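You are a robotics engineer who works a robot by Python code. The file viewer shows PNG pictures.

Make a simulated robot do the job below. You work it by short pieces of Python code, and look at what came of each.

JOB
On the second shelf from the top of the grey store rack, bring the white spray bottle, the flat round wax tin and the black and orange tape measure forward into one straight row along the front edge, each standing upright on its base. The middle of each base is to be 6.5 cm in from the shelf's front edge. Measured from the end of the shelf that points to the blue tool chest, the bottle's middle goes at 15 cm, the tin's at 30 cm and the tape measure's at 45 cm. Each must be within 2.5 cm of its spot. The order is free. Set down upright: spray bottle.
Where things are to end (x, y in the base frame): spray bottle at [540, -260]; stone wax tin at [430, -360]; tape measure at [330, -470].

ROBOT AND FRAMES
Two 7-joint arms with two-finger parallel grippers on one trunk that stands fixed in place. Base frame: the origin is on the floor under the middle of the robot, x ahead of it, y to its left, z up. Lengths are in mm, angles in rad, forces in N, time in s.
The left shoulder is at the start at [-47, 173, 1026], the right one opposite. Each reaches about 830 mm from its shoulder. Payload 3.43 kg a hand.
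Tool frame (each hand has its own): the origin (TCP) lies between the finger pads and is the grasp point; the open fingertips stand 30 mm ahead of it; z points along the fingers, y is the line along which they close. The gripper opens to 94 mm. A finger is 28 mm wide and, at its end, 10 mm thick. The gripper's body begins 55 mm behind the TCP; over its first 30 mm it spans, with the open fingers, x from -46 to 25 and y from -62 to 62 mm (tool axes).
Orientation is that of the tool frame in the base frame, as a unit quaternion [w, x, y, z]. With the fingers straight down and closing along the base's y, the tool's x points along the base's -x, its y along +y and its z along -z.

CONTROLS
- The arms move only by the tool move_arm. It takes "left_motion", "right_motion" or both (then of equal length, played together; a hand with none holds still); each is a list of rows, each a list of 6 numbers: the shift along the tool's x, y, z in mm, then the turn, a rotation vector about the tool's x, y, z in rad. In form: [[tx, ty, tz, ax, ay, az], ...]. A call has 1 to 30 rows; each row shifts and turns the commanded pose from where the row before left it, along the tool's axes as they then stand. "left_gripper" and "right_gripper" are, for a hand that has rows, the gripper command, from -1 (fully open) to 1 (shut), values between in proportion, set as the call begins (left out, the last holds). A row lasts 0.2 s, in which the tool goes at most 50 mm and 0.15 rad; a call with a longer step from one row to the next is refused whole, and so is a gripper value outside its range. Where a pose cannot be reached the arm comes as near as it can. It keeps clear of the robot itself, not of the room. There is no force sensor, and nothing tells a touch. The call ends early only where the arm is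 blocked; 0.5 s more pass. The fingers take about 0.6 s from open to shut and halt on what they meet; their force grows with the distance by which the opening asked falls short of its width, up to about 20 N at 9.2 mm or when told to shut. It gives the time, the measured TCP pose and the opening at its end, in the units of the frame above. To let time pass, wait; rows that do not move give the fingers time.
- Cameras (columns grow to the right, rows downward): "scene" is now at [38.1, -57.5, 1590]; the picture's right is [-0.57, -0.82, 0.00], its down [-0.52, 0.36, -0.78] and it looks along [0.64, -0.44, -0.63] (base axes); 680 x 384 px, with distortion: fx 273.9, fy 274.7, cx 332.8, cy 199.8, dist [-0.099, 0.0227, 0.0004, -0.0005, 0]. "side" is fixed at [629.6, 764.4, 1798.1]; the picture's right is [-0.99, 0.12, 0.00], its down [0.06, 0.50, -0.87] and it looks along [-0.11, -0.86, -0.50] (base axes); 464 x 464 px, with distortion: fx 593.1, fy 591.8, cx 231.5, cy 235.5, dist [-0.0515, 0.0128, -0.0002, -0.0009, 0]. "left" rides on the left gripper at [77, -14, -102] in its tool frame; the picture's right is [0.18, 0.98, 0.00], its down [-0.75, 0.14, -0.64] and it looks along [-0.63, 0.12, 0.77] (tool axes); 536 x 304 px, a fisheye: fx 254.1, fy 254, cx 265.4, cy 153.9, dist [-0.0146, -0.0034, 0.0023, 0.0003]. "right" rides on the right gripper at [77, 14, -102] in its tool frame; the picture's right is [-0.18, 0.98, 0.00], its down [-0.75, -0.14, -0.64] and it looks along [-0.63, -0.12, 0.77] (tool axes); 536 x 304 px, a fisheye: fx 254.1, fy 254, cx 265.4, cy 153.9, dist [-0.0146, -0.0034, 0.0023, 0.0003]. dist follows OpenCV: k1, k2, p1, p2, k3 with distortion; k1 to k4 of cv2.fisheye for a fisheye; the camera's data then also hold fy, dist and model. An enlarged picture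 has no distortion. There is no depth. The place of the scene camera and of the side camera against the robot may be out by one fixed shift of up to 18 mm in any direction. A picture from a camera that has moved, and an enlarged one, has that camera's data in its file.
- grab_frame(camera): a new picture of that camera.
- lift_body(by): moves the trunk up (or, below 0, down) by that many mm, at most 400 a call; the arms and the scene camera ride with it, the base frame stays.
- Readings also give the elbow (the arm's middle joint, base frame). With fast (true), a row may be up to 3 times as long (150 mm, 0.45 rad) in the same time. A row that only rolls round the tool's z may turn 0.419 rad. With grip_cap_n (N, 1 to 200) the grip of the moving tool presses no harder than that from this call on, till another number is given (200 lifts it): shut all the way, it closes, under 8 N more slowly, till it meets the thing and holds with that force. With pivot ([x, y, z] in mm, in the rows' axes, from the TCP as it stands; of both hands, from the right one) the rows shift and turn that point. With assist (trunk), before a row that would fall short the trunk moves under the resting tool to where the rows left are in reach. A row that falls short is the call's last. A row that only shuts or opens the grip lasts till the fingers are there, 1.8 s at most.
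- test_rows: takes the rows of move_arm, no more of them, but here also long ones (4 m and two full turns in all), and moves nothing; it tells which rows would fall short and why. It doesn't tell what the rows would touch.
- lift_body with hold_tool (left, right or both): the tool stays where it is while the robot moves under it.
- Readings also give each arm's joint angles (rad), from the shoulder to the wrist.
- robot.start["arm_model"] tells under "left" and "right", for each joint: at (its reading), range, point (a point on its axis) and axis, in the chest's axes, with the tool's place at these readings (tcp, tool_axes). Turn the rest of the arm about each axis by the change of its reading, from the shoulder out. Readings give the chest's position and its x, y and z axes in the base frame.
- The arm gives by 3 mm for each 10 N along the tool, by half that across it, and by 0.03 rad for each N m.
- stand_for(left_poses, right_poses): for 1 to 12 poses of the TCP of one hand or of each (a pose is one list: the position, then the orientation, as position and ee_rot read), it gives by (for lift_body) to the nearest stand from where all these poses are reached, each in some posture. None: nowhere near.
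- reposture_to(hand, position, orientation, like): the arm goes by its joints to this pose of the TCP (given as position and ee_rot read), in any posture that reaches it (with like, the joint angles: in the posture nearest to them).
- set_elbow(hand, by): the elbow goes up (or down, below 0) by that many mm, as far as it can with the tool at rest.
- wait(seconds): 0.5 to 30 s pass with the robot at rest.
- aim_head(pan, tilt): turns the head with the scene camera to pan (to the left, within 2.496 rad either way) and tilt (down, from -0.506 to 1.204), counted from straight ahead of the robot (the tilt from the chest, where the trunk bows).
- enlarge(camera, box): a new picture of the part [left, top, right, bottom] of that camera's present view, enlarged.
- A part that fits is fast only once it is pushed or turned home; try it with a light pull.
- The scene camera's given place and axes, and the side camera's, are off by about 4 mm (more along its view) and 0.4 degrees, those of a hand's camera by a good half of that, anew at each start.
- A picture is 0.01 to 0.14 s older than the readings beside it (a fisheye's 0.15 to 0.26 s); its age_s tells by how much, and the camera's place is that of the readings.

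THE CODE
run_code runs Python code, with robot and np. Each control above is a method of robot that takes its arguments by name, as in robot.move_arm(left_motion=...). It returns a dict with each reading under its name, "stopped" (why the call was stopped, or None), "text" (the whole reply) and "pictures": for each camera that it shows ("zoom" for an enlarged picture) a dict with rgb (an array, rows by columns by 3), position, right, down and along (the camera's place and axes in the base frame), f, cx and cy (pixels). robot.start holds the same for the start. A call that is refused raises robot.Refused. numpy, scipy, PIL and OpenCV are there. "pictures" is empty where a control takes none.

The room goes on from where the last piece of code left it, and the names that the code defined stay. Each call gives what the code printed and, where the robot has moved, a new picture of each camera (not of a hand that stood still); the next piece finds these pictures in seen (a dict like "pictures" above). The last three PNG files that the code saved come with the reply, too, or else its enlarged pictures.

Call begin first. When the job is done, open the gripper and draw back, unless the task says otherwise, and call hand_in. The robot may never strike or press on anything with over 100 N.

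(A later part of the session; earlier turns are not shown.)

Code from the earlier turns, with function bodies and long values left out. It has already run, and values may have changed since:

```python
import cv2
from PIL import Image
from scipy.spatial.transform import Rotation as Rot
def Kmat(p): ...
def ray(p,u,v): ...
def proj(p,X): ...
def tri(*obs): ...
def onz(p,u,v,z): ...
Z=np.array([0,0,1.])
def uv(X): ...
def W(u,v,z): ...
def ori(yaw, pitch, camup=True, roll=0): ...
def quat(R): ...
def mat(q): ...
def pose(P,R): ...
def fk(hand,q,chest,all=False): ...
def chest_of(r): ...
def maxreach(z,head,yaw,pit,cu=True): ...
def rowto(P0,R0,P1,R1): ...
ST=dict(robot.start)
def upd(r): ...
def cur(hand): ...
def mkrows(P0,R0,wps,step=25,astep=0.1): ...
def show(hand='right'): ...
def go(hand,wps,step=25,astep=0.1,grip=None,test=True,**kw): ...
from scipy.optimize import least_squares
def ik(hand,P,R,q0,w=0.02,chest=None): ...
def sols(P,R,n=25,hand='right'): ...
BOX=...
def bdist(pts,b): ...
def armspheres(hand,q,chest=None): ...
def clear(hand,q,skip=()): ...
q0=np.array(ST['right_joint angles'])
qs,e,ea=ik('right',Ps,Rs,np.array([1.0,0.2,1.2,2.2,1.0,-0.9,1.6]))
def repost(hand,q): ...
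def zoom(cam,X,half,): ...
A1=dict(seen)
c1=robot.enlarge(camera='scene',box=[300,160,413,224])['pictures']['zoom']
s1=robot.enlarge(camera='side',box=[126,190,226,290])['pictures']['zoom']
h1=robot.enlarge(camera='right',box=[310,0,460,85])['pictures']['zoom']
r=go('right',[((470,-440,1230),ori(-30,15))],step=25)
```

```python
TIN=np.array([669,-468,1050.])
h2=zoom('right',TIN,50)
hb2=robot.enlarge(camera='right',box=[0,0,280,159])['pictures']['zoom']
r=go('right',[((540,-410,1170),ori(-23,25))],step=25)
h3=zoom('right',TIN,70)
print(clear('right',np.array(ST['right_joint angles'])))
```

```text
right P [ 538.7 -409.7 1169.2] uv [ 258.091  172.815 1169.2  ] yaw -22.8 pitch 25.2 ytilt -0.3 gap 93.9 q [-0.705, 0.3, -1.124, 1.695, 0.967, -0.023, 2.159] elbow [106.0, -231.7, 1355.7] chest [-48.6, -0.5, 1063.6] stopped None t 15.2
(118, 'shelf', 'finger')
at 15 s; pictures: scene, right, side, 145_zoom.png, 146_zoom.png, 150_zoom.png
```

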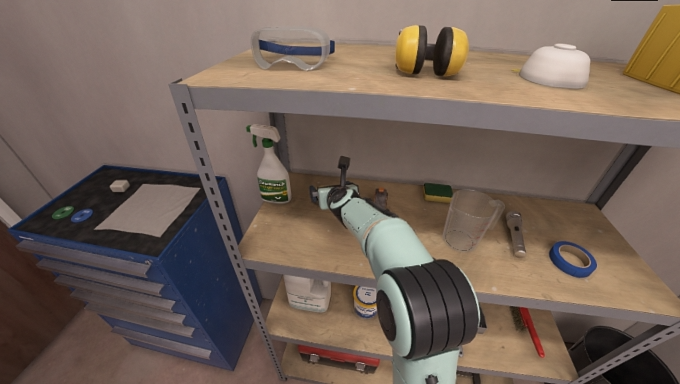

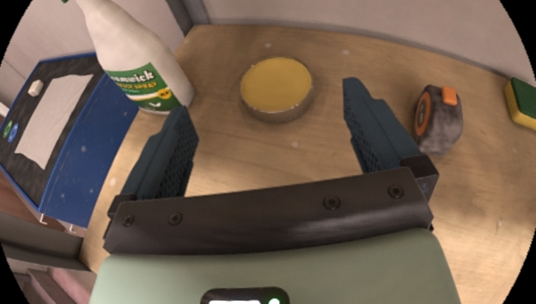

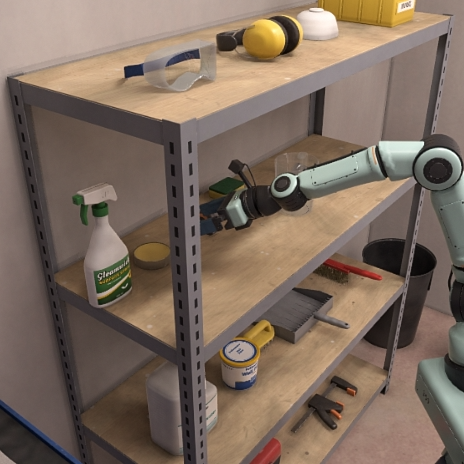

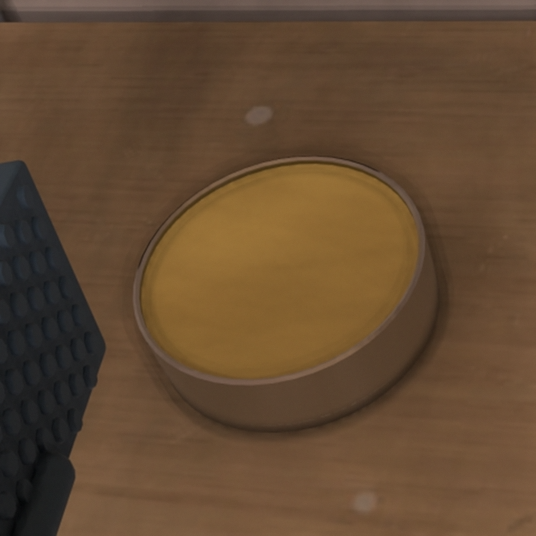

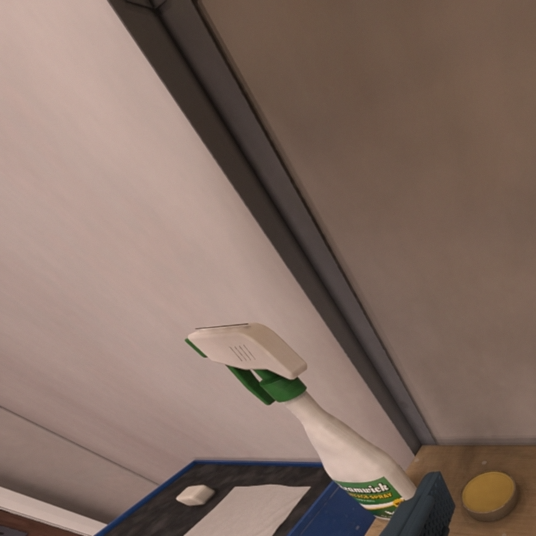

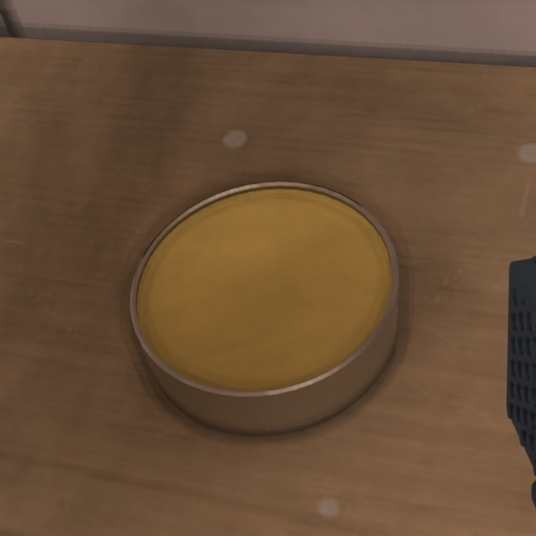

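```python
print('spotA',tri((h1,86,210),(h2,259,115),(h3,235,138)), tri((h2,259,115),(h3,235,138)))
print('spotC',tri((h1,111,337),(h2,365,501),(h3,328,507)), tri((h2,365,501),(h3,328,507)))
def yellow(p,seed):
    im=cv2.GaussianBlur(p['rgb'],(0,0),1.5).astype(float)
    f=(im[...,1]-im[...,2])/(im.sum(2)+1)
    f0=f[seed[1]-5:seed[1]+5,seed[0]-5:seed[0]+5].mean()
    m=(f>f0*0.72).astype(np.uint8)
    n,l=cv2.connectedComponents(m); m=(l==l[seed[1],seed[0]]).astype(np.uint8)
    c=max(cv2.findContours(m,cv2.RETR_EXTERNAL,cv2.CHAIN_APPROX_NONE)[0],key=len)[:,0]
    return c[::max(1,len(c)//40)]
def fitcirc(obs,x0):
    rs=[[ray(p,*pt) for pt in c] for p,c in obs]
    def f(x):
        out=[]
        for rr in rs:
            for o,d in rr:
                X=o+d*(x[2]-o[2])/d[2]; out.append(np.hypot(X[0]-x[0],X[1]-x[1])-x[3])
        return out
    s=least_squares(f,x0,loss='soft_l1'); return s.x,np.std(s.fun)
obs=[(h1,yellow(h1,(99,252))),(h2,yellow(h2,(280,270))),(h3,yellow(h3,(265,285)))]
print(fitcirc(obs,[669,-468,1050,42]),fitcirc(obs[1:],[669,-468,1050,42]))
rim2=[(134,295),(150,345),(190,375),(250,386),(320,373),(385,330),(420,280),(426,235),(400,186),(360,163),(310,156),(250,166),(190,198),(150,243)]
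rim3=[(130,300),(145,352),(190,385),(250,397),(310,385),(365,350),(394,305),(399,268),(380,220),(335,191),(280,182),(225,190),(175,216),(142,255)]
x,_=fitcirc([(h2,rim2),(h3,rim3)],[669,-468,1050,42]);print(x,_)
for z in(1020,1023,1026,1030):
    print(z,[round(float(np.hypot(*(onz(p,*pt,z)-x[:3])[:2])),1) for p,pt in[(h2,(270,429)),(h2,(350,410)),(h2,(410,365)),(h3,(255,432)),(h3,(330,412)),(h3,(200,420))]])
```

```text
spotA (array([ 760.812, -502.569, 1028.384]), [1.7, 2.6, 1.7]) (array([ 758.8  , -501.437, 1031.145]), [2.1, 2.1])
spotC (array([ 595.278, -449.713, 1028.833]), [1.2, 2.1, 1.3]) (array([ 590.148, -447.921, 1039.105]), [1.3, 1.3])
(array([ 668.165, -468.095, 1052.784,   42.466]), np.float64(1.8700845528951484)) (array([ 655.918, -464.543, 1068.08 ,   40.37 ]), np.float64(1.5144309300964036))
[ 660.221 -465.95  1062.97    43.704] 1.432377865450452
1020 [28.9, 25.5, 32.0, 32.0, 30.4, 37.5]
1023 [30.5, 27.8, 33.3, 33.7, 32.1, 38.3]
1026 [32.1, 30.2, 34.6, 35.4, 33.8, 39.2]
1030 [34.5, 33.3, 36.6, 37.7, 36.1, 40.4]
at 15 s; pictures: none, as the robot has not moved
```

```python
fl=robot.enlarge(camera='right',box=[120,95,230,205])['pictures']['zoom']
fr=robot.enlarge(camera='right',box=[310,68,420,178])['pictures']['zoom']
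Pf,Rf=cur('right')
for p in (fl,fr): print({k:v for k,v in p.items() if k!='rgb'})
print(Rf.T@(fl['position']-Pf))
sz=zoom('side',Pf,45)
```

```text
{'position': array([ 477.6, -400.2, 1282.3]), 'right': array([-0.453, -0.875, -0.172]), 'down': array([-0.775,  0.481, -0.408]), 'along': array([ 0.44 , -0.052, -0.896]), 'f': 1024.6, 'cx': 679.3, 'cy': 286.8, 'age_s': 0.227}
{'position': array([ 477.6, -400.2, 1282.3]), 'right': array([-0.453, -0.875, -0.172]), 'down': array([-0.775,  0.481, -0.408]), 'along': array([ 0.44 , -0.052, -0.896]), 'f': 956.1, 'cx': -170.4, 'cy': 411.6, 'age_s': 0.227}
[  76.787   14.41  -102.524]
at 15 s; pictures: 152_zoom.png, 153_zoom.png, 155_zoom.png
```

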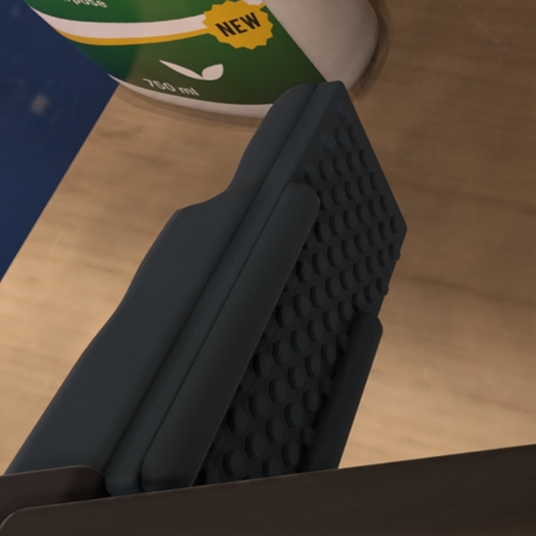

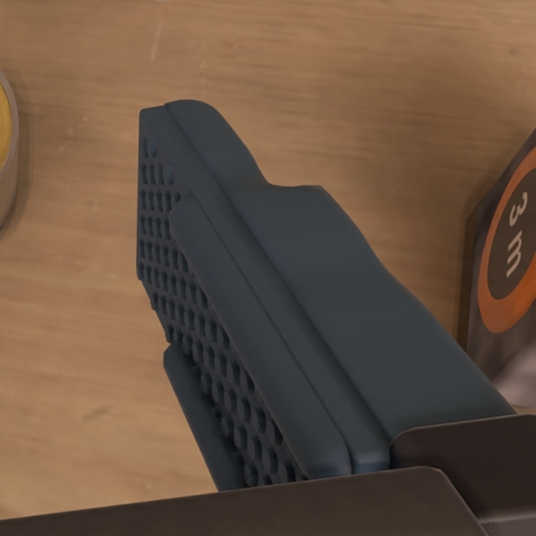

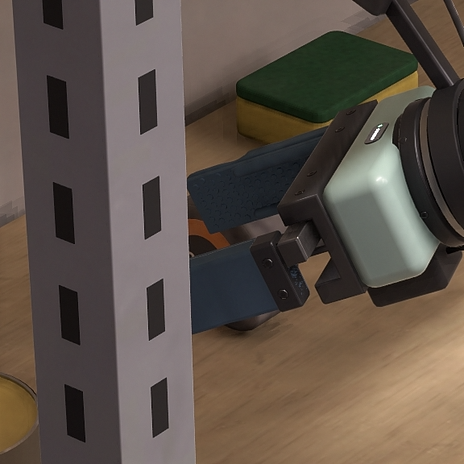

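```python
def tool_onz(p,u,v,z,P,R):
    o,d=ray(p,u,v); o=R.T@(o-P); d=R.T@d; return o+d*(z-o[2])/d[2]
fc=[(fl,(342,82),(14,-47,30)),(fl,(408,230),(-14,-47,30)),(fr,(140,110),(14,47,30)),(fr,(137,275),(-14,47,30))]
for p,pt,X in fc: print(tool_onz(p,*pt,30,Pf,Rf),X)
def corr(p,c):
    # c: shift (camera axes) and small rotation (camera axes)
    C=np.stack([p['right'],p['down'],p['along']],1); C2=C@Rot.from_rotvec(c[3:]).as_matrix()
    q=dict(p); q['position']=p['position']+C@c[:3]; q['right'],q['down'],q['along']=C2.T; return q
def perp(p,pt,X):
    o,d=ray(p,*pt); v=X-o; return (v-d*(v@d))/np.linalg.norm(v)
def f(x):
    c=x[:6]; A=np.r_[x[6:8],x[8]];Cc=np.r_[x[9:11],x[8]];B=np.r_[x[15:17],x[8]]; t=x[11:15]; out=[]
    H1,H2,H3=[corr(h,c) for h in(h1,h2,h3)]
    for p,pt,X in[(H1,(86,210),A),(H2,(259,115),A),(H3,(235,138),A),(H1,(111,337),Cc),(H2,(365,501),Cc),(H3,(328,507),Cc),(H1,(215,223),B),(H3,(529,152),B)]: out+=list(perp(p,pt,X)/0.003)
    for p,rim in[(H2,rim2[::2]),(H3,rim3[::2]),(H1,[(42,262),(100,287),(156,245),(105,220)])]:
        for pt in rim: out.append((np.hypot(*(onz(p,*pt,t[2])-t[:3])[:2])-t[3])/1.5)
    for p,pt in[(H2,(270,429)),(H2,(350,410)),(H3,(255,432)),(H3,(330,412)),(H1,(95,311))]:
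        out.append((np.hypot(*(onz(p,*pt,x[8])-t[:3])[:2])-t[3]+1)/2.5)
    for p,pt,X in fc: out+=list(perp(corr(p,c),pt,Pf+Rf@np.array(X))/0.008)
    return np.r_[out,c[:3]/2,c[3:]/0.004]
s=least_squares(f,np.r_[np.zeros(6),760,-502,1029,595,-449,668,-468,1055,44,700,-570],x_scale='jac');print(s.x,np.std(s.fun));print(s.fun)
```

```text
[ 14.765 -46.964  30.   ] (14, -47, 30)
[-12.332 -46.906  30.   ] (-14, -47, 30)
[15.128 47.797 30.   ] (14, 47, 30)
[-12.798  47.909  30.   ] (-14, 47, 30)
[  -0.215    1.015   -1.598   -0.002    0.003   -0.009  757.917 -500.138 1029.906  593.037 -448.854  668.151 -467.591 1051.712   45.499  680.98
 -585.28 ] 0.6761292076718993
[ 0.133  0.098  0.116 -0.481  0.833 -0.836  0.316 -0.738  0.64  -0.075  0.019 -0.085 -0.755  0.773 -0.604  0.632 -0.612  0.407  0.351  0.545 -0.143
 -0.205 -0.32   0.069 -0.184 -0.85  -0.604 -0.197  0.753  1.376  1.059  0.202  0.638  0.597  0.084 -0.188 -1.28  -0.132  0.642 -1.082  0.804 -2.003
 -0.188 -0.211  0.775  0.298 -0.064  0.245 -0.831  0.083  0.013 -0.556 -0.094  0.13   0.935 -0.47   0.368  1.02  -0.294 -0.108  0.508 -0.799 -0.505
  0.657 -2.159]
at 15 s; pictures: none, as the robot has not moved
```

```python
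CAL=s.x[:6].copy(); ZS=1030.
TIN=np.array([668.2,-467.6,1053.])
yaw,pit=-23,35
D=np.array([np.cos(np.radians(yaw)),np.sin(np.radians(yaw)),0]); Rg=ori(yaw,pit)
Pg=np.r_[(TIN-10*D)[:2],ZS+5+30*np.sin(np.radians(pit))+14*np.cos(np.radians(pit))]; print(Pg)
Ppre=Pg-60*D+45*Z
qpre,e,ea=ik('right',Ppre,Rg,np.array([0.72,0.7,0.9,1.3,1.6,-0.7,0.8]));print(qpre,e,ea,clear('right',qpre))
q0=np.array(ST['right_joint angles'])
P,R=cur('right')
qmid,e,ea=ik('right',P,R,qpre);print(qmid,e,ea,clear('right',qmid))
for qa,qb in((q0,qmid),(qmid,qpre)):
  for s_ in np.linspace(0,1,7):
    q=qa+(qb-qa)*s_; P,T,pts,_=fk('right',q,chest_of(ST),True)
    print('%.1f'%s_,P.round(),uv(P).round(),T[:,2],'elbow',pts[3].round(),clear('right',q))
```

```text
[ 658.995 -463.693 1063.675]
[ 0.817  0.593  0.917  1.311  1.609 -0.65   0.908] 5.1173609908211046e-05 1.578222666990965e-07 (55, 'shelf', 'finger')
[ 1.021  0.246  0.971  1.7    1.346 -0.464  1.406] 0.00033689271716638524 1.4009085594002657e-06 (118, 'shelf', 'finger')
0.0 [ 540. -410. 1169.] [ 258.  174. 1169.] [ 0.834 -0.349 -0.427] elbow [ 106. -234. 1355.] (118, 'shelf', 'finger')
0.2 [ 552. -402. 1137.] [ 243.  177. 1137.] [ 0.829 -0.329 -0.452] elbow [ 117. -254. 1345.] (86, 'shelf', 'finger')
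0.3 [ 559. -398. 1118.] [ 235.  178. 1118.] [ 0.826 -0.316 -0.467] elbow [ 122. -276. 1336.] (66, 'shelf', 'finger')
0.5 [ 560. -397. 1112.] [ 234.  179. 1112.] [ 0.825 -0.311 -0.471] elbow [ 119. -298. 1328.] (60, 'shelf', 'finger')
0.7 [ 558. -399. 1120.] [ 237.  179. 1120.] [ 0.827 -0.316 -0.464] elbow [ 109. -317. 1323.] (67, 'shelf', 'finger')
0.8 [ 550. -404. 1140.] [ 246.  177. 1140.] [ 0.831 -0.329 -0.449] elbow [  94. -333. 1321.] (87, 'shelf', 'finger')
1.0 [ 539. -410. 1169.] [ 258.  173. 1169.] [ 0.834 -0.35  -0.427] elbow [  75. -344. 1322.] (118, 'shelf', 'finger')
0.0 [ 539. -410. 1169.] [ 258.  173. 1169.] [ 0.834 -0.35  -0.427] elbow [  75. -344. 1322.] (118, 'shelf', 'finger')
0.2 [ 550. -418. 1165.] [ 256.  187. 1165.] [ 0.826 -0.353 -0.439] elbow [  86. -353. 1311.] (114, 'shelf', 'finger')
0.3 [ 562. -425. 1159.] [ 253.  200. 1159.] [ 0.816 -0.353 -0.457] elbow [  98. -361. 1299.] (107, 'shelf', 'finger')
0.5 [ 573. -432. 1150.] [ 249.  212. 1150.] [ 0.804 -0.351 -0.481] elbow [ 111. -368. 1287.] (98, 'shelf', 'finger')
0.7 [ 583. -436. 1138.] [ 245.  223. 1138.] [ 0.789 -0.344 -0.508] elbow [ 124. -373. 1274.] (86, 'shelf', 'finger')
0.8 [ 594. -439. 1125.] [ 240.  233. 1125.] [ 0.773 -0.334 -0.54 ] elbow [ 137. -377. 1261.] (72, 'shelf', 'finger')
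1.0 [ 604. -440. 1109.] [ 234.  240. 1109.] [ 0.754 -0.32  -0.574] elbow [ 150. -379. 1248.] (55, 'shelf', 'finger')
at 15 s; pictures: none, as the robot has not moved
```

```python
P,R=cur('right')
qh,e,ea=ik('right',P,R,(q0+qmid)/2); print(qh,e,ea)
for q in (qh,qmid,qpre):
    r=repost('right',q)
    if r['stopped'] or np.abs(np.array(ST['right_joint angles'])-q).max()>0.5: print(r['text']);break
h4=zoom('right',TIN,110)
```

```text
[ 0.137  0.156 -0.079  1.7    1.408 -0.264  1.516] 0.0002598838443529447 1.4610445189038602e-06
right P [ 538.2 -409.3 1168.9] uv [ 258.162  172.179 1168.9  ] yaw -22.9 pitch 25.1 ytilt -0.1 gap 93.9 q [0.098, 0.159, -0.124, 1.696, 1.408, -0.262, 1.518] elbow [86.5, -290.6, 1345.7] chest [-48.6, -0.1, 1063.5] stopped None t 17.5
   wanted [ 0.137  0.156 -0.079  1.7    1.408 -0.264  1.516] (119, 'shelf', 'finger')
right P [ 538.8 -408.  1169.9] uv [ 256.819  171.684 1169.9  ] yaw -23.0 pitch 25.3 ytilt -0.3 gap 93.9 q [0.965, 0.232, 0.901, 1.702, 1.344, -0.449, 1.428] elbow [77.1, -337.7, 1325.0] chest [-48.7, 1.4, 1064.3] stopped None t 19.9
   wanted [ 1.021  0.246  0.971  1.7    1.346 -0.464  1.406] (119, 'shelf', 'finger')
right P [ 604.  -437.9 1108.5] uv [ 231.858  238.929 1108.5  ] yaw -23.2 pitch 34.9 ytilt 0.0 gap 93.9 q [0.791, 0.576, 0.867, 1.314, 1.632, -0.628, 0.915] elbow [149.5, -372.4, 1255.8] chest [-48.9, 1.4, 1064.3] stopped None t 21.2
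   wanted [ 0.817  0.593  0.917  1.311  1.609 -0.65   0.908] (56, 'shelf', 'finger')
at 21 s; pictures: scene, right, side, 160_zoom.png
```

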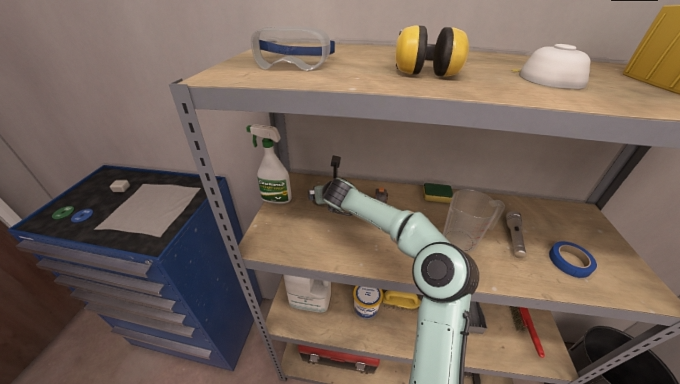

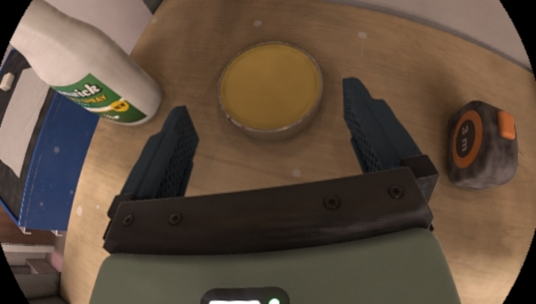

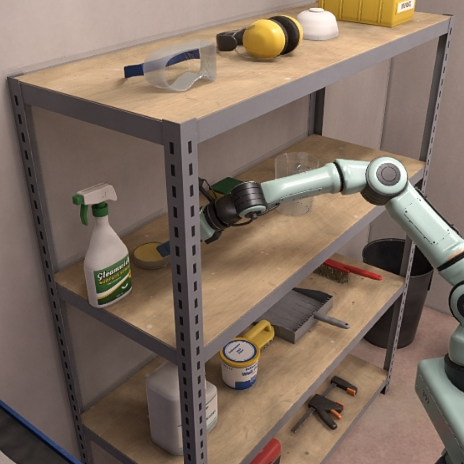

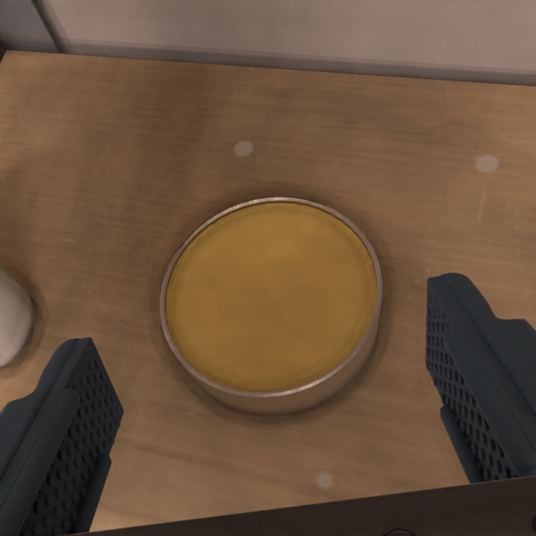

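```python
rim4=[(160,305),(175,353),(215,387),(268,397),(320,383),(362,345),(381,300),(375,255),(345,217),(280,197),(225,210),(180,250)]
H=[corr(h,CAL) for h in(h1,h2,h3,h4)]
print(tri((H[0],86,210),(H[1],259,115),(H[2],235,138),(H[3],243,148)),tri((H[0],111,337),(H[1],365,501),(H[2],328,507),(H[3],325,480)),tri((H[0],215,223),(H[2],529,152),(H[3],487,163)))
print(fitcirc([(H[1],rim2),(H[2],rim3),(H[3],rim4)],[669,-468,1050,42]))
for z in(1052,1055,1058):
  for hh in (h4,H[3]):
    pts=np.array([onz(hh,*pt,z) for pt in rim4]); s2=least_squares(lambda x:np.hypot(pts[:,0]-x[0],pts[:,1]-x[1])-x[2],[668,-468,45]); P,R=cur('right')
    print(z,s2.x,'tool',R.T@(np.r_[s2.x[:2],z]-P))
r=go('right',[(Pg-38*D+8*Z,Rg)],step=12)
h5=zoom('right',TIN,130)
```

```text
(array([ 755.884, -499.376, 1031.247]), [0.3, 2.2, 0.9, 1.1]) (array([ 594.385, -449.537, 1028.568]), [0.3, 0.8, 1.6, 0.6]) (array([ 682.12 , -586.213, 1028.767]), [1.4, 0.4, 1.0])
(array([ 667.588, -467.4  , 1052.496,   44.916]), np.float64(1.17156095991601))
1052 [ 668.369 -467.907   43.8  ] tool [-5.759  2.233 90.542]
1052 [ 667.485 -467.271   44.042] tool [-6.367  1.997 89.67 ]
1055 [ 666.593 -467.381   43.069] tool [-4.35   2.45  87.317]
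1055 [ 665.716 -466.748   43.312] tool [-4.953  2.213 86.452]
1058 [ 664.816 -466.855   42.339] tool [-2.941  2.666 84.092]
1058 [ 663.948 -466.225   42.583] tool [-3.54   2.429 83.234]
right P [ 623.5 -448.  1072.9] uv [ 225.211  259.859 1072.9  ] yaw -23.2 pitch 34.8 ytilt -0.0 gap 93.9 q [0.752, 0.679, 0.819, 1.237, 1.564, -0.592, 0.934] elbow [172.8, -380.1, 1223.8] chest [-48.8, 1.4, 1064.3] stopped None t 22.5
at 22 s; pictures: scene, right, side, 165_zoom.png
```

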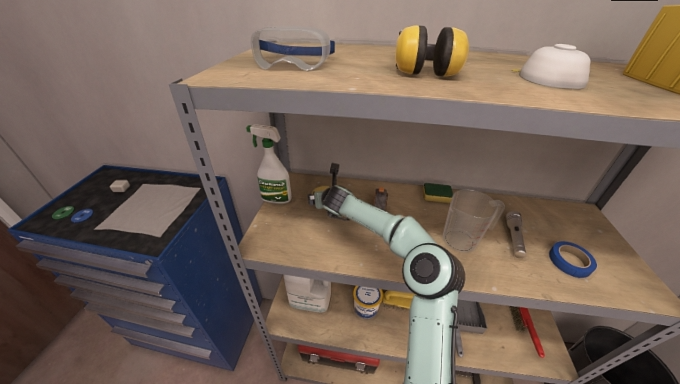

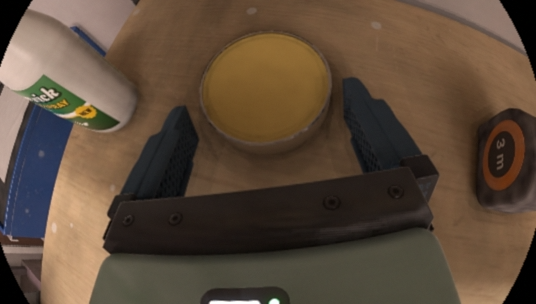

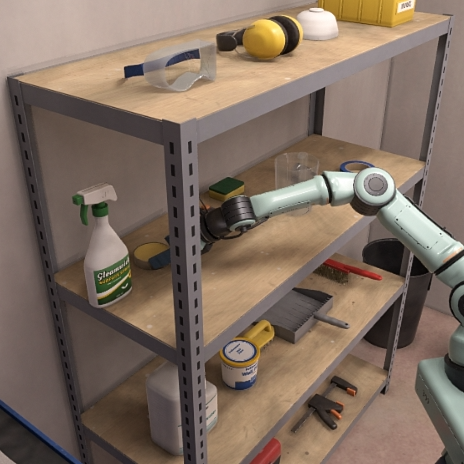

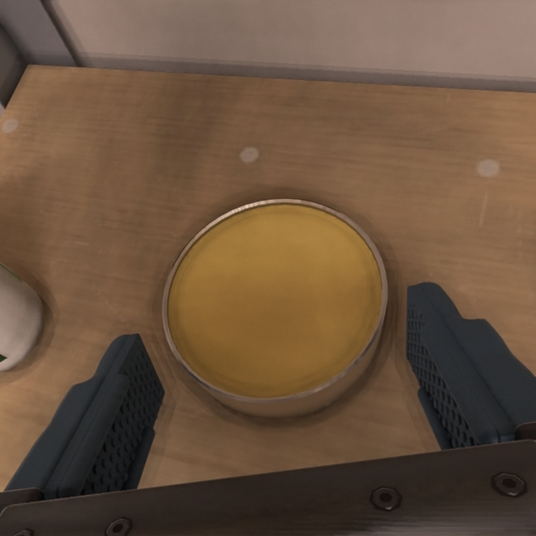

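```python
rim5=[(162,308),(178,358),(218,391),(272,402),(325,387),(368,348),(387,295),(378,255),(345,218),(283,199),(228,212),(183,252)]
H5=corr(h5,CAL)
x,e=fitcirc([(H[1],rim2),(H[2],rim3),(H[3],rim4),(H5,rim5)],[669,-468,1050,42]);print(x,e)
P,R=cur('right')
for z in(1052,1055):
    pts=np.array([onz(H5,*pt,z) for pt in rim5]); s2=least_squares(lambda x:np.hypot(pts[:,0]-x[0],pts[:,1]-x[1])-x[2],[668,-468,45])
    print(z,s2.x,'tool',R.T@(np.r_[s2.x[:2],z]-P))
TIN=np.r_[s2.x[:2]+0.6*D[:2],1054]
Pg=np.r_[(TIN-10*D)[:2],1064.]
r=go('right',[(Pg-25*D+1*Z,Rg)],step=6)
r=go('right',[(Pg,Rg)],step=5)
h6=zoom('right',TIN,130)
s6=zoom('side',TIN,40)
```

```text
[ 669.37  -467.952 1050.633   45.302] 1.1063338023425526
1052 [ 669.021 -468.002   44.751] tool [11.194  0.479 52.759]
1055 [ 667.18  -467.531   43.819] tool [12.588  0.77  49.506]
right P [ 637.8 -454.4 1064.1] uv [ 219.625  274.496 1064.1  ] yaw -22.5 pitch 35.3 ytilt -0.2 gap 93.9 q [0.73, 0.74, 0.827, 1.145, 1.604, -0.602, 0.838] elbow [185.9, -383.0, 1210.0] chest [-48.9, 1.4, 1064.3] stopped None t 23.5
right P [ 656.3 -464.3 1064.5] uv [ 213.544  294.578 1064.5  ] yaw -23.4 pitch 34.8 ytilt 0.5 gap 93.9 q [0.675, 0.817, 0.833, 0.993, 1.632, -0.634, 0.731] elbow [201.4, -369.5, 1190.8] chest [-49.0, 1.4, 1064.3] stopped None t 25.1
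at 25 s; pictures: scene, right, side, 172_zoom.png, 174_zoom.png
```

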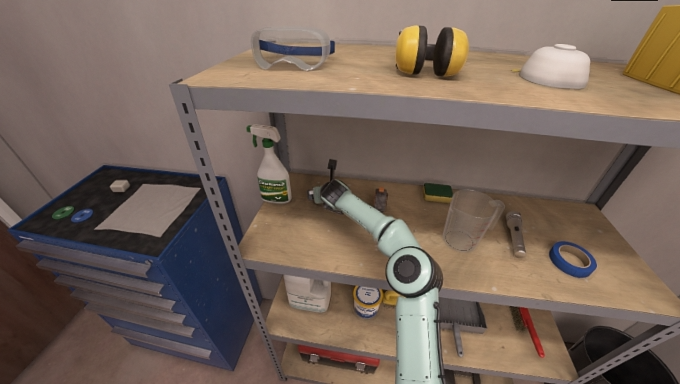

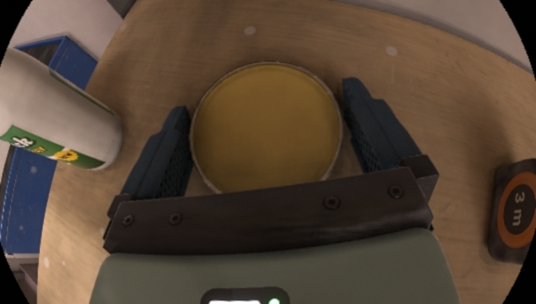

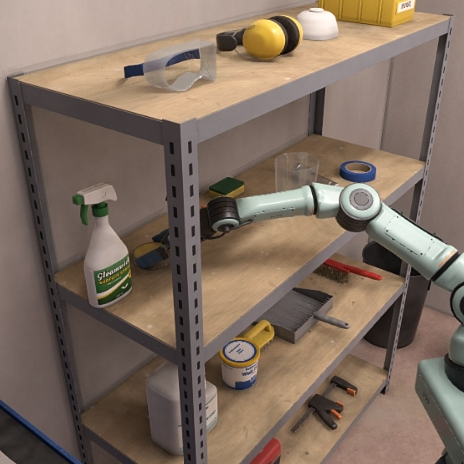

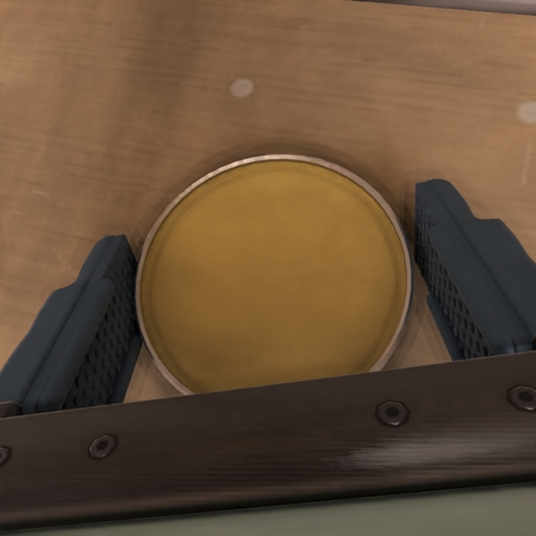

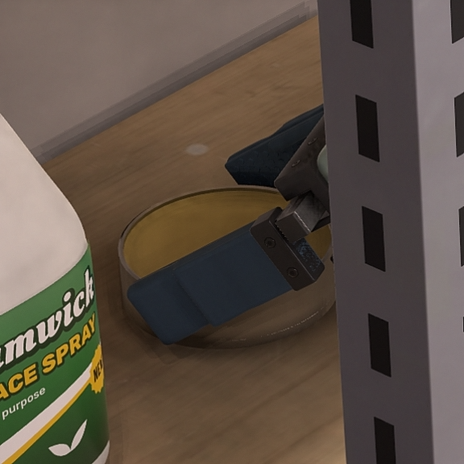

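```python
rim6=[(135,290),(145,345),(178,390),(385,360),(412,280),(400,228),(355,177),(282,154),(215,169),(158,218)]
def circ_on(p,rim,z):
    pts=np.array([onz(p,*pt,z) for pt in rim]); s2=least_squares(lambda x:np.hypot(pts[:,0]-x[0],pts[:,1]-x[1])-x[2],np.r_[pts[:,:2].mean(0),45]); return s2.x
P,R=cur('right'); x=circ_on(corr(h6,CAL),rim6,1052); print(x,'ahead',(x[:2]-P[:2])@D[:2])
r=go('right',[(np.r_[(P+2.5*D)[:2],1063.5],R)],step=3)
def grip(hand,g,n=1,**kw):
    r=upd(robot.move_arm(**{hand+'_motion':[[0,0,0,0,0,0]]*n,hand+'_gripper':g},**kw)); show(hand); return r
r=grip('right',1,4)
Pgrasp,Rgrasp=cur('right')
r=go('right',[(Pgrasp+25*Z,Rgrasp)],step=6)
h7=zoom('right',TIN+25*Z,130)
s7=zoom('side',TIN,40)
```

```text
[ 668.235 -466.752   46.096] ahead 11.943988308336
right P [ 658.9 -465.1 1064.2] uv [ 212.271  296.982 1064.2  ] yaw -23.4 pitch 34.8 ytilt 0.5 gap 93.9 q [0.668, 0.827, 0.834, 0.974, 1.635, -0.635, 0.717] elbow [204.7, -370.7, 1189.3] chest [-48.8, 1.4, 1064.3] stopped None t 25.7
right P [ 658.9 -464.8 1064.1] uv [ 212.059  296.77  1064.1  ] yaw -23.3 pitch 34.9 ytilt 0.3 gap 89.3 q [0.668, 0.827, 0.834, 0.974, 1.635, -0.635, 0.719] elbow [204.7, -370.7, 1189.3] chest [-48.9, 1.4, 1064.3] stopped None t 27.1
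right P [ 659.  -464.9 1088.9] uv [ 212.059  296.911 1088.9  ] yaw -23.1 pitch 34.9 ytilt 0.3 gap 89.3 q [0.653, 0.817, 0.866, 0.922, 1.686, -0.684, 0.641] elbow [205.8, -365.3, 1191.3] chest [-48.8, 1.4, 1064.3] stopped None t 28.5
at 28 s; pictures: scene, right, side, 182_zoom.png, 184_zoom.png
```

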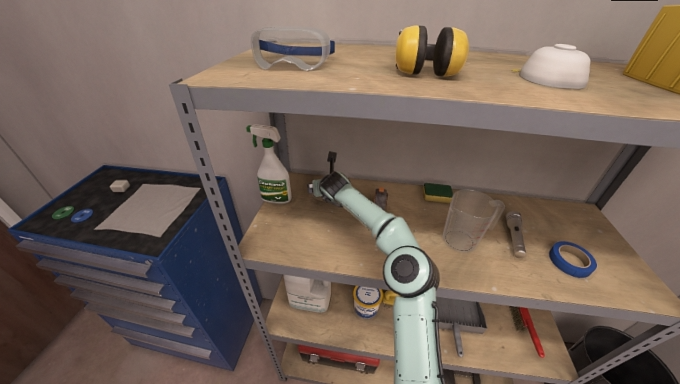

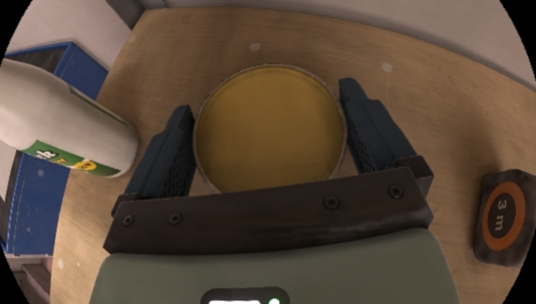

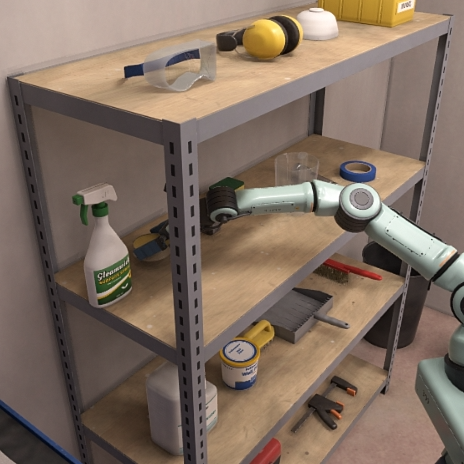

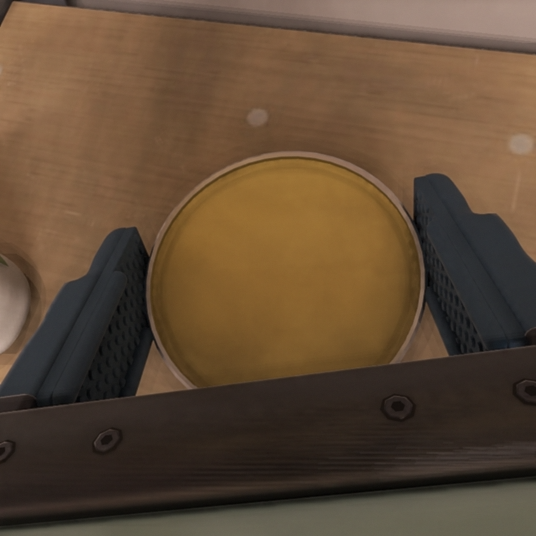

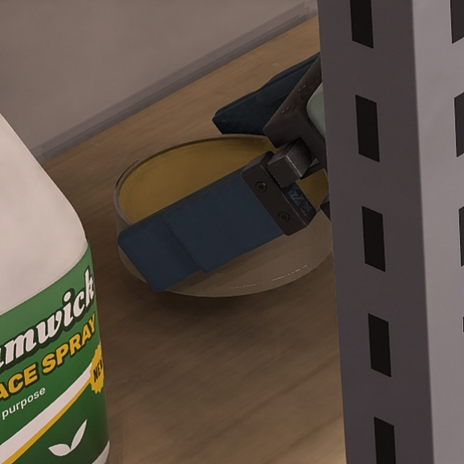

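```python
off_tin=Rgrasp.T@(np.array([668.3,-467.5,1030])-Pgrasp); print(off_tin)
T_TIN=np.array([432,-362,1030.])
Pp=T_TIN-Rgrasp@off_tin
P,R=cur('right')
r=go('right',[((P+Pp+25*Z)/2+5*Z,Rgrasp)],step=20); print(clear('right',np.array(ST['right_joint angles'])))
r=go('right',[(Pp+25*Z,Rgrasp)],step=20); print(clear('right',np.array(ST['right_joint angles'])))
```

```text
[-22.423  -1.392  27.454]
right P [ 540.5 -411.4 1093. ] uv [ 258.021  175.29  1093.   ] yaw -23.1 pitch 34.9 ytilt 0.3 gap 89.3 q [0.922, 0.358, 0.855, 1.689, 1.466, -0.511, 1.265] elbow [99.3, -360.5, 1297.6] chest [-49.2, 0.3, 1063.1] stopped None t 30.4
(39, 'shelf', 'finger')
right P [ 420.8 -358.  1092. ] uv [ 304.902   52.891 1092.   ] yaw -23.9 pitch 34.8 ytilt 0.3 gap 89.3 q [1.044, -0.113, 0.799, 2.204, 1.087, -0.283, 1.944] elbow [17.0, -260.2, 1371.3] chest [-49.3, 0.3, 1063.0] stopped None t 32.3
(38, 'shelf', 'finger')
at 32 s; pictures: scene, right, side
```

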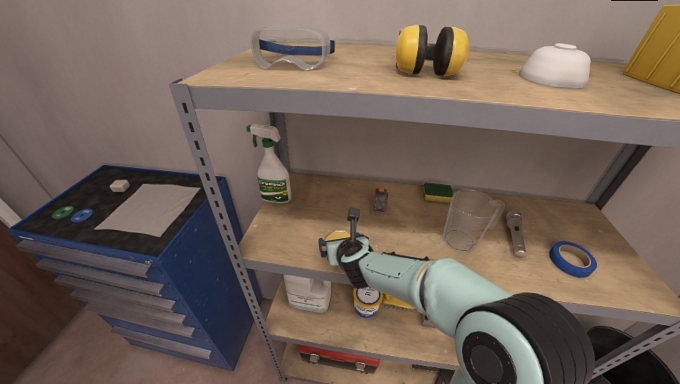

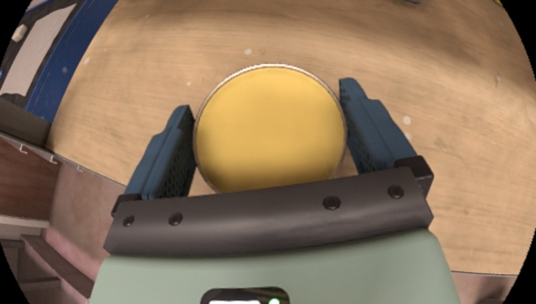

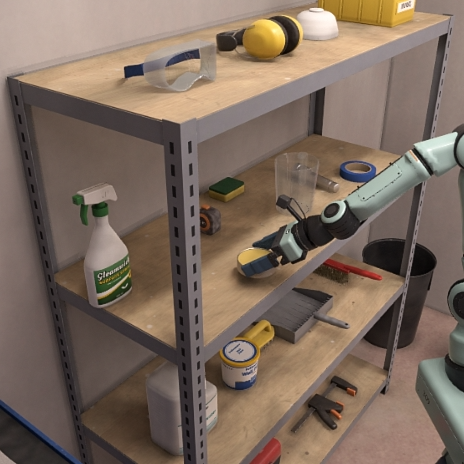

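```python
p=corr(seen['right'],CAL)
for pt in[(52,152),(110,177),(455,272),(505,274),(55,112),(75,68)]: print(pt,uv(onz(p,*pt,1030)))
p=corr(A1['right'],CAL)
for pt in[(200,101),(270,131),(350,163),(450,202),(520,237),(192,88),(237,35)]: print(pt,uv(onz(p,*pt,1030)))
r=go('right',[(Pp+7*Z,Rgrasp)],step=6)
r=go('right',[(Pp-0.5*Z,Rgrasp)],step=2.5)
s8=zoom('side',T_TIN,40)
```

```text
(52, 152) [  34.282   -0.723 1030.   ]
(110, 177) [ 155.315    2.963 1030.   ]
(455, 272) [ 470.218    2.701 1030.   ]
(505, 274) [ 537.714    4.339 1030.   ]
(55, 112) [   3.603   48.616 1030.   ]
(75, 68) [   3.22   115.141 1030.   ]
(200, 101) [  41.676    4.365 1030.   ]
(270, 131) [ 188.486   -0.607 1030.   ]
(350, 163) [ 318.081    0.893 1030.   ]
(450, 202) [ 484.691    8.691 1030.   ]
(520, 237) [ 652.677    7.497 1030.   ]
(192, 88) [   5.579   24.011 1030.   ]
(237, 35) [   8.471  182.589 1030.   ]
right P [ 424.2 -361.3 1069.5] uv [ 304.831   57.629 1069.5  ] yaw -23.1 pitch 34.9 ytilt 0.3 gap 89.3 q [1.009, -0.047, 0.763, 2.231, 0.902, -0.339, 2.091] elbow [27.8, -279.8, 1363.3] chest [-49.2, 0.2, 1063.0] stopped None t 33.4
right P [ 422.2 -359.2 1064. ] uv [ 304.76   54.73 1064.  ] yaw -23.0 pitch 34.9 ytilt 0.3 gap 89.3 q [1.002, -0.035, 0.761, 2.244, 0.867, -0.361, 2.122] elbow [29.6, -281.6, 1359.2] chest [-49.3, 0.3, 1063.1] stopped None t 34.3
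at 34 s; pictures: scene, right, side, 196_zoom.png
```

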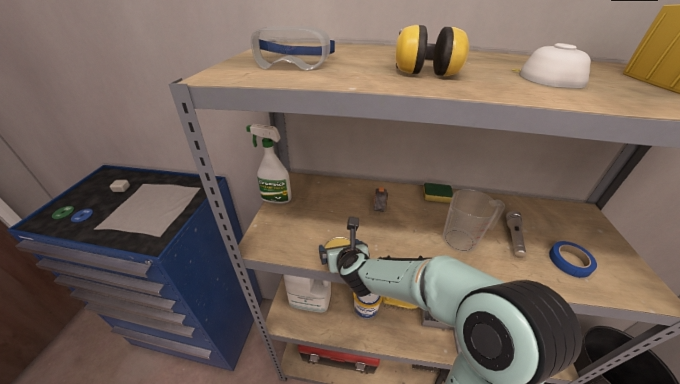

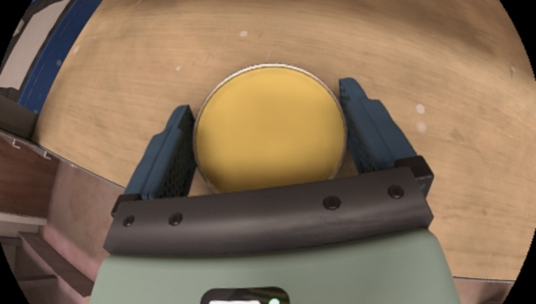

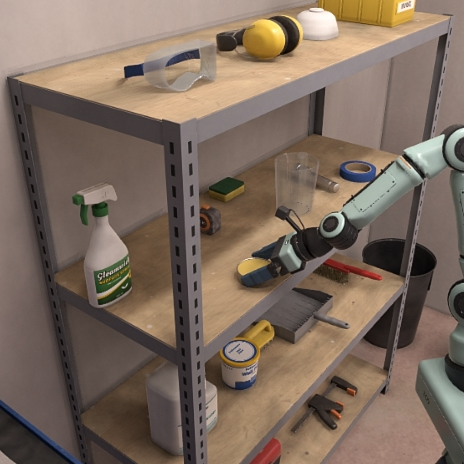

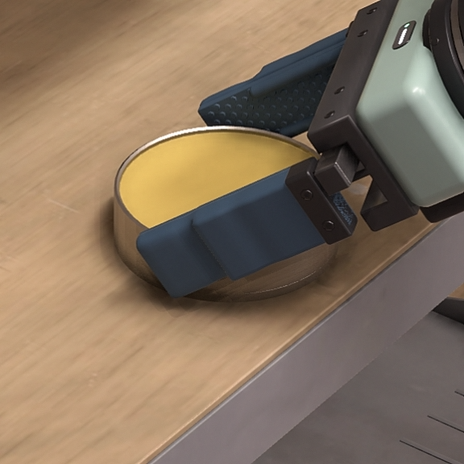

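```python
P,R=cur('right')
r=go('right',[(P-0.8*Z,R)],step=2.5)
r=grip('right',-1,4)
P,R=cur('right')
r=go('right',[(P-10*D+15*Z,R)],step=4)
r=go('right',[(P-35*D+70*Z,R)],step=12)
h9=zoom('right',T_TIN+22*Z,130)
```

```text
right P [ 421.9 -359.2 1062.9] uv [ 304.972   54.517 1062.9  ] yaw -23.1 pitch 35.0 ytilt 0.4 gap 89.3 q [1.002, -0.037, 0.763, 2.246, 0.869, -0.361, 2.121] elbow [28.3, -284.6, 1363.1] chest [-49.4, 0.4, 1063.1] stopped None t 34.6
right P [ 421.3 -359.6 1063.4] uv [ 305.679   54.376 1063.4  ] yaw -23.1 pitch 35.0 ytilt 0.4 gap 94.1 q [1.002, -0.033, 0.761, 2.248, 0.864, -0.365, 2.128] elbow [29.7, -284.2, 1362.2] chest [-49.4, 0.4, 1063.0] stopped None t 35.8
right P [ 412.9 -353.1 1077.2] uv [ 307.023   43.84  1077.2  ] yaw -23.2 pitch 34.9 ytilt 0.4 gap 94.1 q [1.002, -0.11, 0.752, 2.26, 0.916, -0.305, 2.107] elbow [17.4, -263.0, 1369.2] chest [-49.5, 0.5, 1063.0] stopped None t 37.2
right P [ 389.5 -347.4 1134.7] uv [ 319.538   23.264 1134.7  ] yaw -23.0 pitch 35.3 ytilt 0.3 gap 94.1 q [1.311, -0.454, 0.883, 2.231, 1.129, 0.08, 2.032] elbow [-2.8, -160.5, 1386.7] chest [-47.6, -0.1, 1064.9] stopped None t 38.9
at 39 s; pictures: scene, right, side, 206_zoom.png
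```

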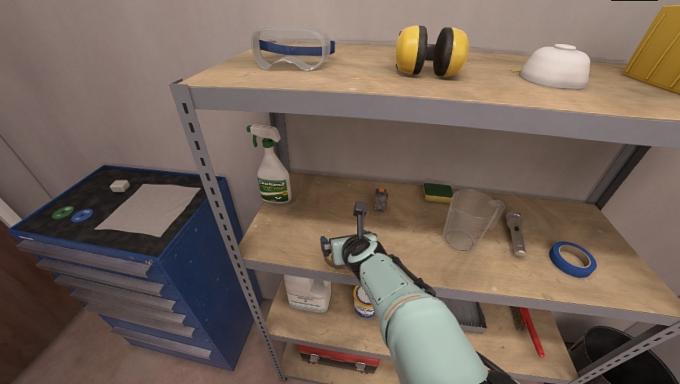

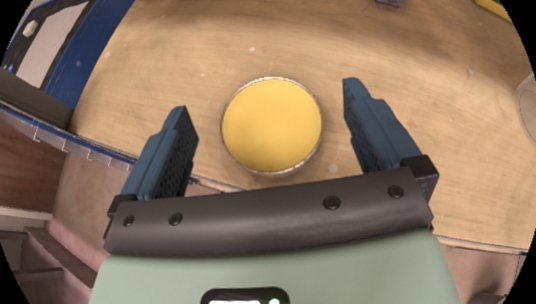

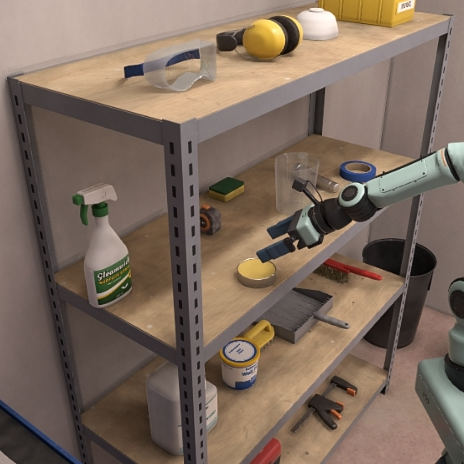

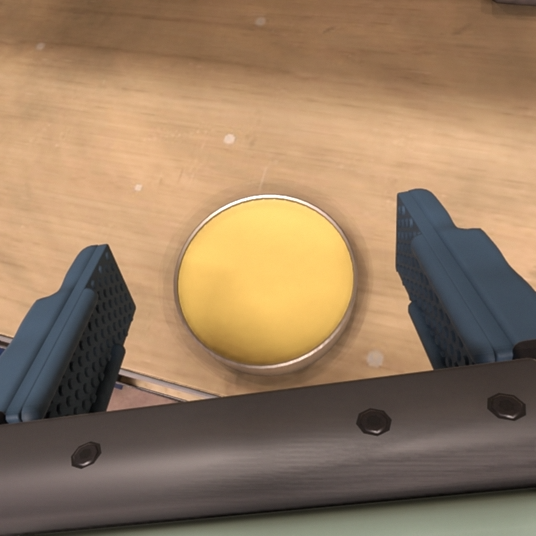

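```python
rim9=[(173,285),(190,335),(260,368),(325,345),(357,280),(335,222),(270,194),(205,220)]
x=circ_on(corr(h9,CAL),rim9,1052); print(x,uv(np.r_[x[:2],1030]))
def pathcheck(hand,qa,qb,n=7):
    for s_ in np.linspace(0,1,n):
        q=qa+(qb-qa)*s_; P,T,pts,_=fk(hand,q,chest_of(ST),True)
        print('%.1f'%s_,P.round(),uv(P).round(),T[:,2],'elbow',pts[3].round(),clear(hand,q))
BOX['tin']=((255,18,1030),(347,110,1055)); BOX['bottle']=((-15,235,1030),(95,315,1310))
Pv=np.array([430,-480,1170.]);Rv=ori(-48,33)
qv,e,ea=ik('right',Pv,Rv,np.array([1.3,0.2,1.0,1.9,1.6,-0.4,1.3]));print(qv,e,ea)
pathcheck('right',np.array(ST['right_joint angles']),qv)
```

```text
[ 432.395 -362.434   46.283] [ 299.838   64.225 1030.   ]
[ 1.29  -0.025  1.008  1.823  1.716 -0.599  1.416] 3.3721939945624025e-05 1.3258720648728665e-07
0.0 [ 392. -349. 1135.] [ 319.   26. 1135.] [ 0.751 -0.32  -0.577] elbow [  -1. -160. 1387.] (57, 'tin', 'finger')
0.2 [ 409. -371. 1154.] [ 322.   54. 1154.] [ 0.767 -0.38  -0.517] elbow [   5. -181. 1386.] (76, 'tin', 'finger')
0.3 [ 422. -394. 1168.] [ 330.   79. 1168.] [ 0.76  -0.444 -0.475] elbow [  10. -203. 1385.] (91, 'tin', 'finger')
0.5 [ 430. -418. 1177.] [ 341.  101. 1177.] [ 0.732 -0.506 -0.456] elbow [  16. -224. 1381.] (100, 'tin', 'finger')
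0.7 [ 433. -441. 1180.] [ 355.  120. 1180.] [ 0.687 -0.561 -0.462] elbow [  22. -245. 1377.] (105, 'tin', 'finger')
0.8 [ 433. -462. 1178.] [ 370.  135. 1178.] [ 0.629 -0.602 -0.492] elbow [  28. -266. 1370.] (107, 'tin', 'finger')
1.0 [ 430. -480. 1170.] [ 385.  146. 1170.] [ 0.561 -0.623 -0.545] elbow [  34. -286. 1363.] (104, 'tin', 'finger')
at 39 s; pictures: none, as the robot has not moved
```

```python
r=repost('right',qv)
TAPE=np.array([522,-590,1065.])
t1=zoom('right',TAPE,80)
```

```text
right P [ 429.8 -480.8 1168.8] uv [ 385.369  146.087 1168.8  ] yaw -47.7 pitch 33.0 ytilt 0.0 gap 94.1 q [1.253, -0.023, 0.974, 1.815, 1.728, -0.599, 1.398] elbow [31.3, -287.5, 1364.1] chest [-47.7, -0.5, 1064.8] stopped None t 40.3
   wanted [ 1.29  -0.025  1.008  1.823  1.716 -0.599  1.416] (106, 'tin', 'finger')
at 40 s; pictures: scene, right, side, 210_zoom.png
```

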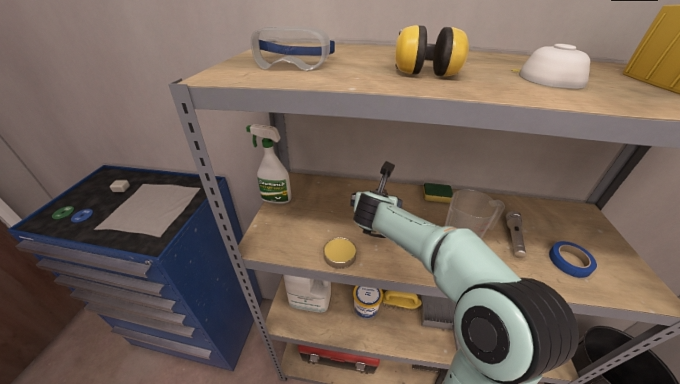

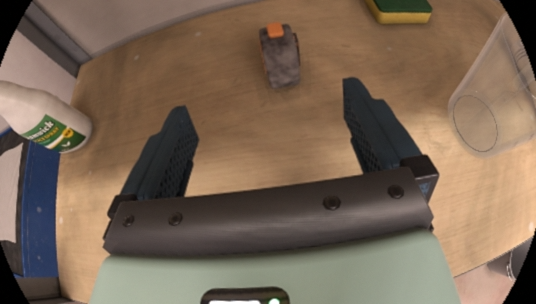

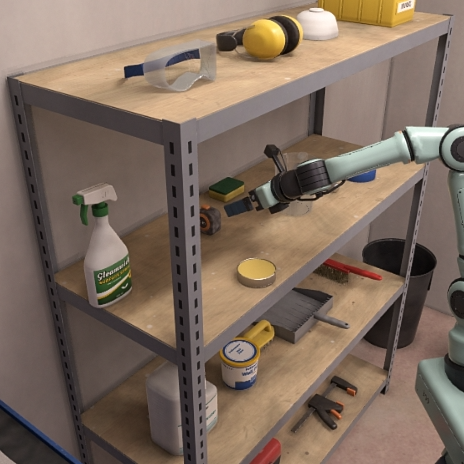

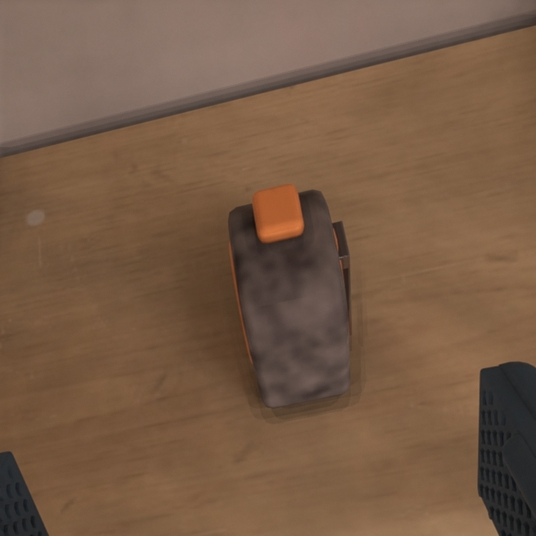

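```python
T1=corr(t1,CAL)
print('btn',tri((T1,277,205),(H[0],397,231)), tri((T1,277,205),(H[0],397,231),(s1,368,74)))
print('nl',tri((T1,266,404),(H[0],306,347)),'nr',tri((T1,349,390),(H[0],356,355)))
print('fl',tri((T1,230,211),(H[0],361,233)),'fr',tri((T1,321,192),(H[0],421,240)))
print('nl',onz(T1,266,405,1034),'nr',onz(T1,349,391,1034),'fl',onz(T1,230,211,1090),'fr',onz(T1,321,192,1090))
def draw(p,segs,name,scale=1):
    im=np.ascontiguousarray(p['rgb'].copy())
    if scale!=1: im=cv2.resize(im,None,fx=scale,fy=scale,interpolation=cv2.INTER_CUBIC)
    for sg in segs:
        q=(proj(p,np.array(sg))+0.5)*scale-0.5
        cv2.polylines(im,[np.round(q*16).astype(np.int32)],False,(0,255,255),1,cv2.LINE_AA,4)
    Image.fromarray(im).save(name)
def boxsegs(c,yaw,L,Wd,Ht):
    d=np.array([np.cos(np.radians(yaw)),np.sin(np.radians(yaw)),0]);n=np.cross(Z,d);c=np.array(c,float)
    k=[c+d*L/2*a+n*Wd/2*b for a,b in[(1,1),(1,-1),(-1,-1),(-1,1),(1,1)]]
    return [k,[p+Ht*Z for p in k]]+[[p,p+Ht*Z] for p in k[:4]]
sg=boxsegs((520,-587,1030),-48,70,36,66)
draw(T1,sg,'a.png');draw(H[0],sg,'b.png');draw(s1,sg,'c.png')
```

```text
btn (array([ 520.492, -593.988, 1104.196]), [4.9, 4.9]) (array([ 527.908, -602.637, 1096.153]), [5.9, 4.6, 1.5])
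nl (array([ 508.478, -560.33 , 1039.295]), [3.3, 3.3]) nr (array([ 482.473, -578.701, 1045.484]), [4.5, 4.5])
fl (array([ 544.446, -595.571, 1088.951]), [4.8, 4.8]) fr (array([ 514.592, -610.598, 1096.944]), [4.3, 4.3])
nl [ 507.404 -563.272 1034.   ] nr [ 482.411 -586.142 1034.   ] fl [ 538.257 -595.454 1090.   ] fr [ 514.642 -617.44  1090.   ]
at 40 s; pictures: a.png, b.png, c.png
```

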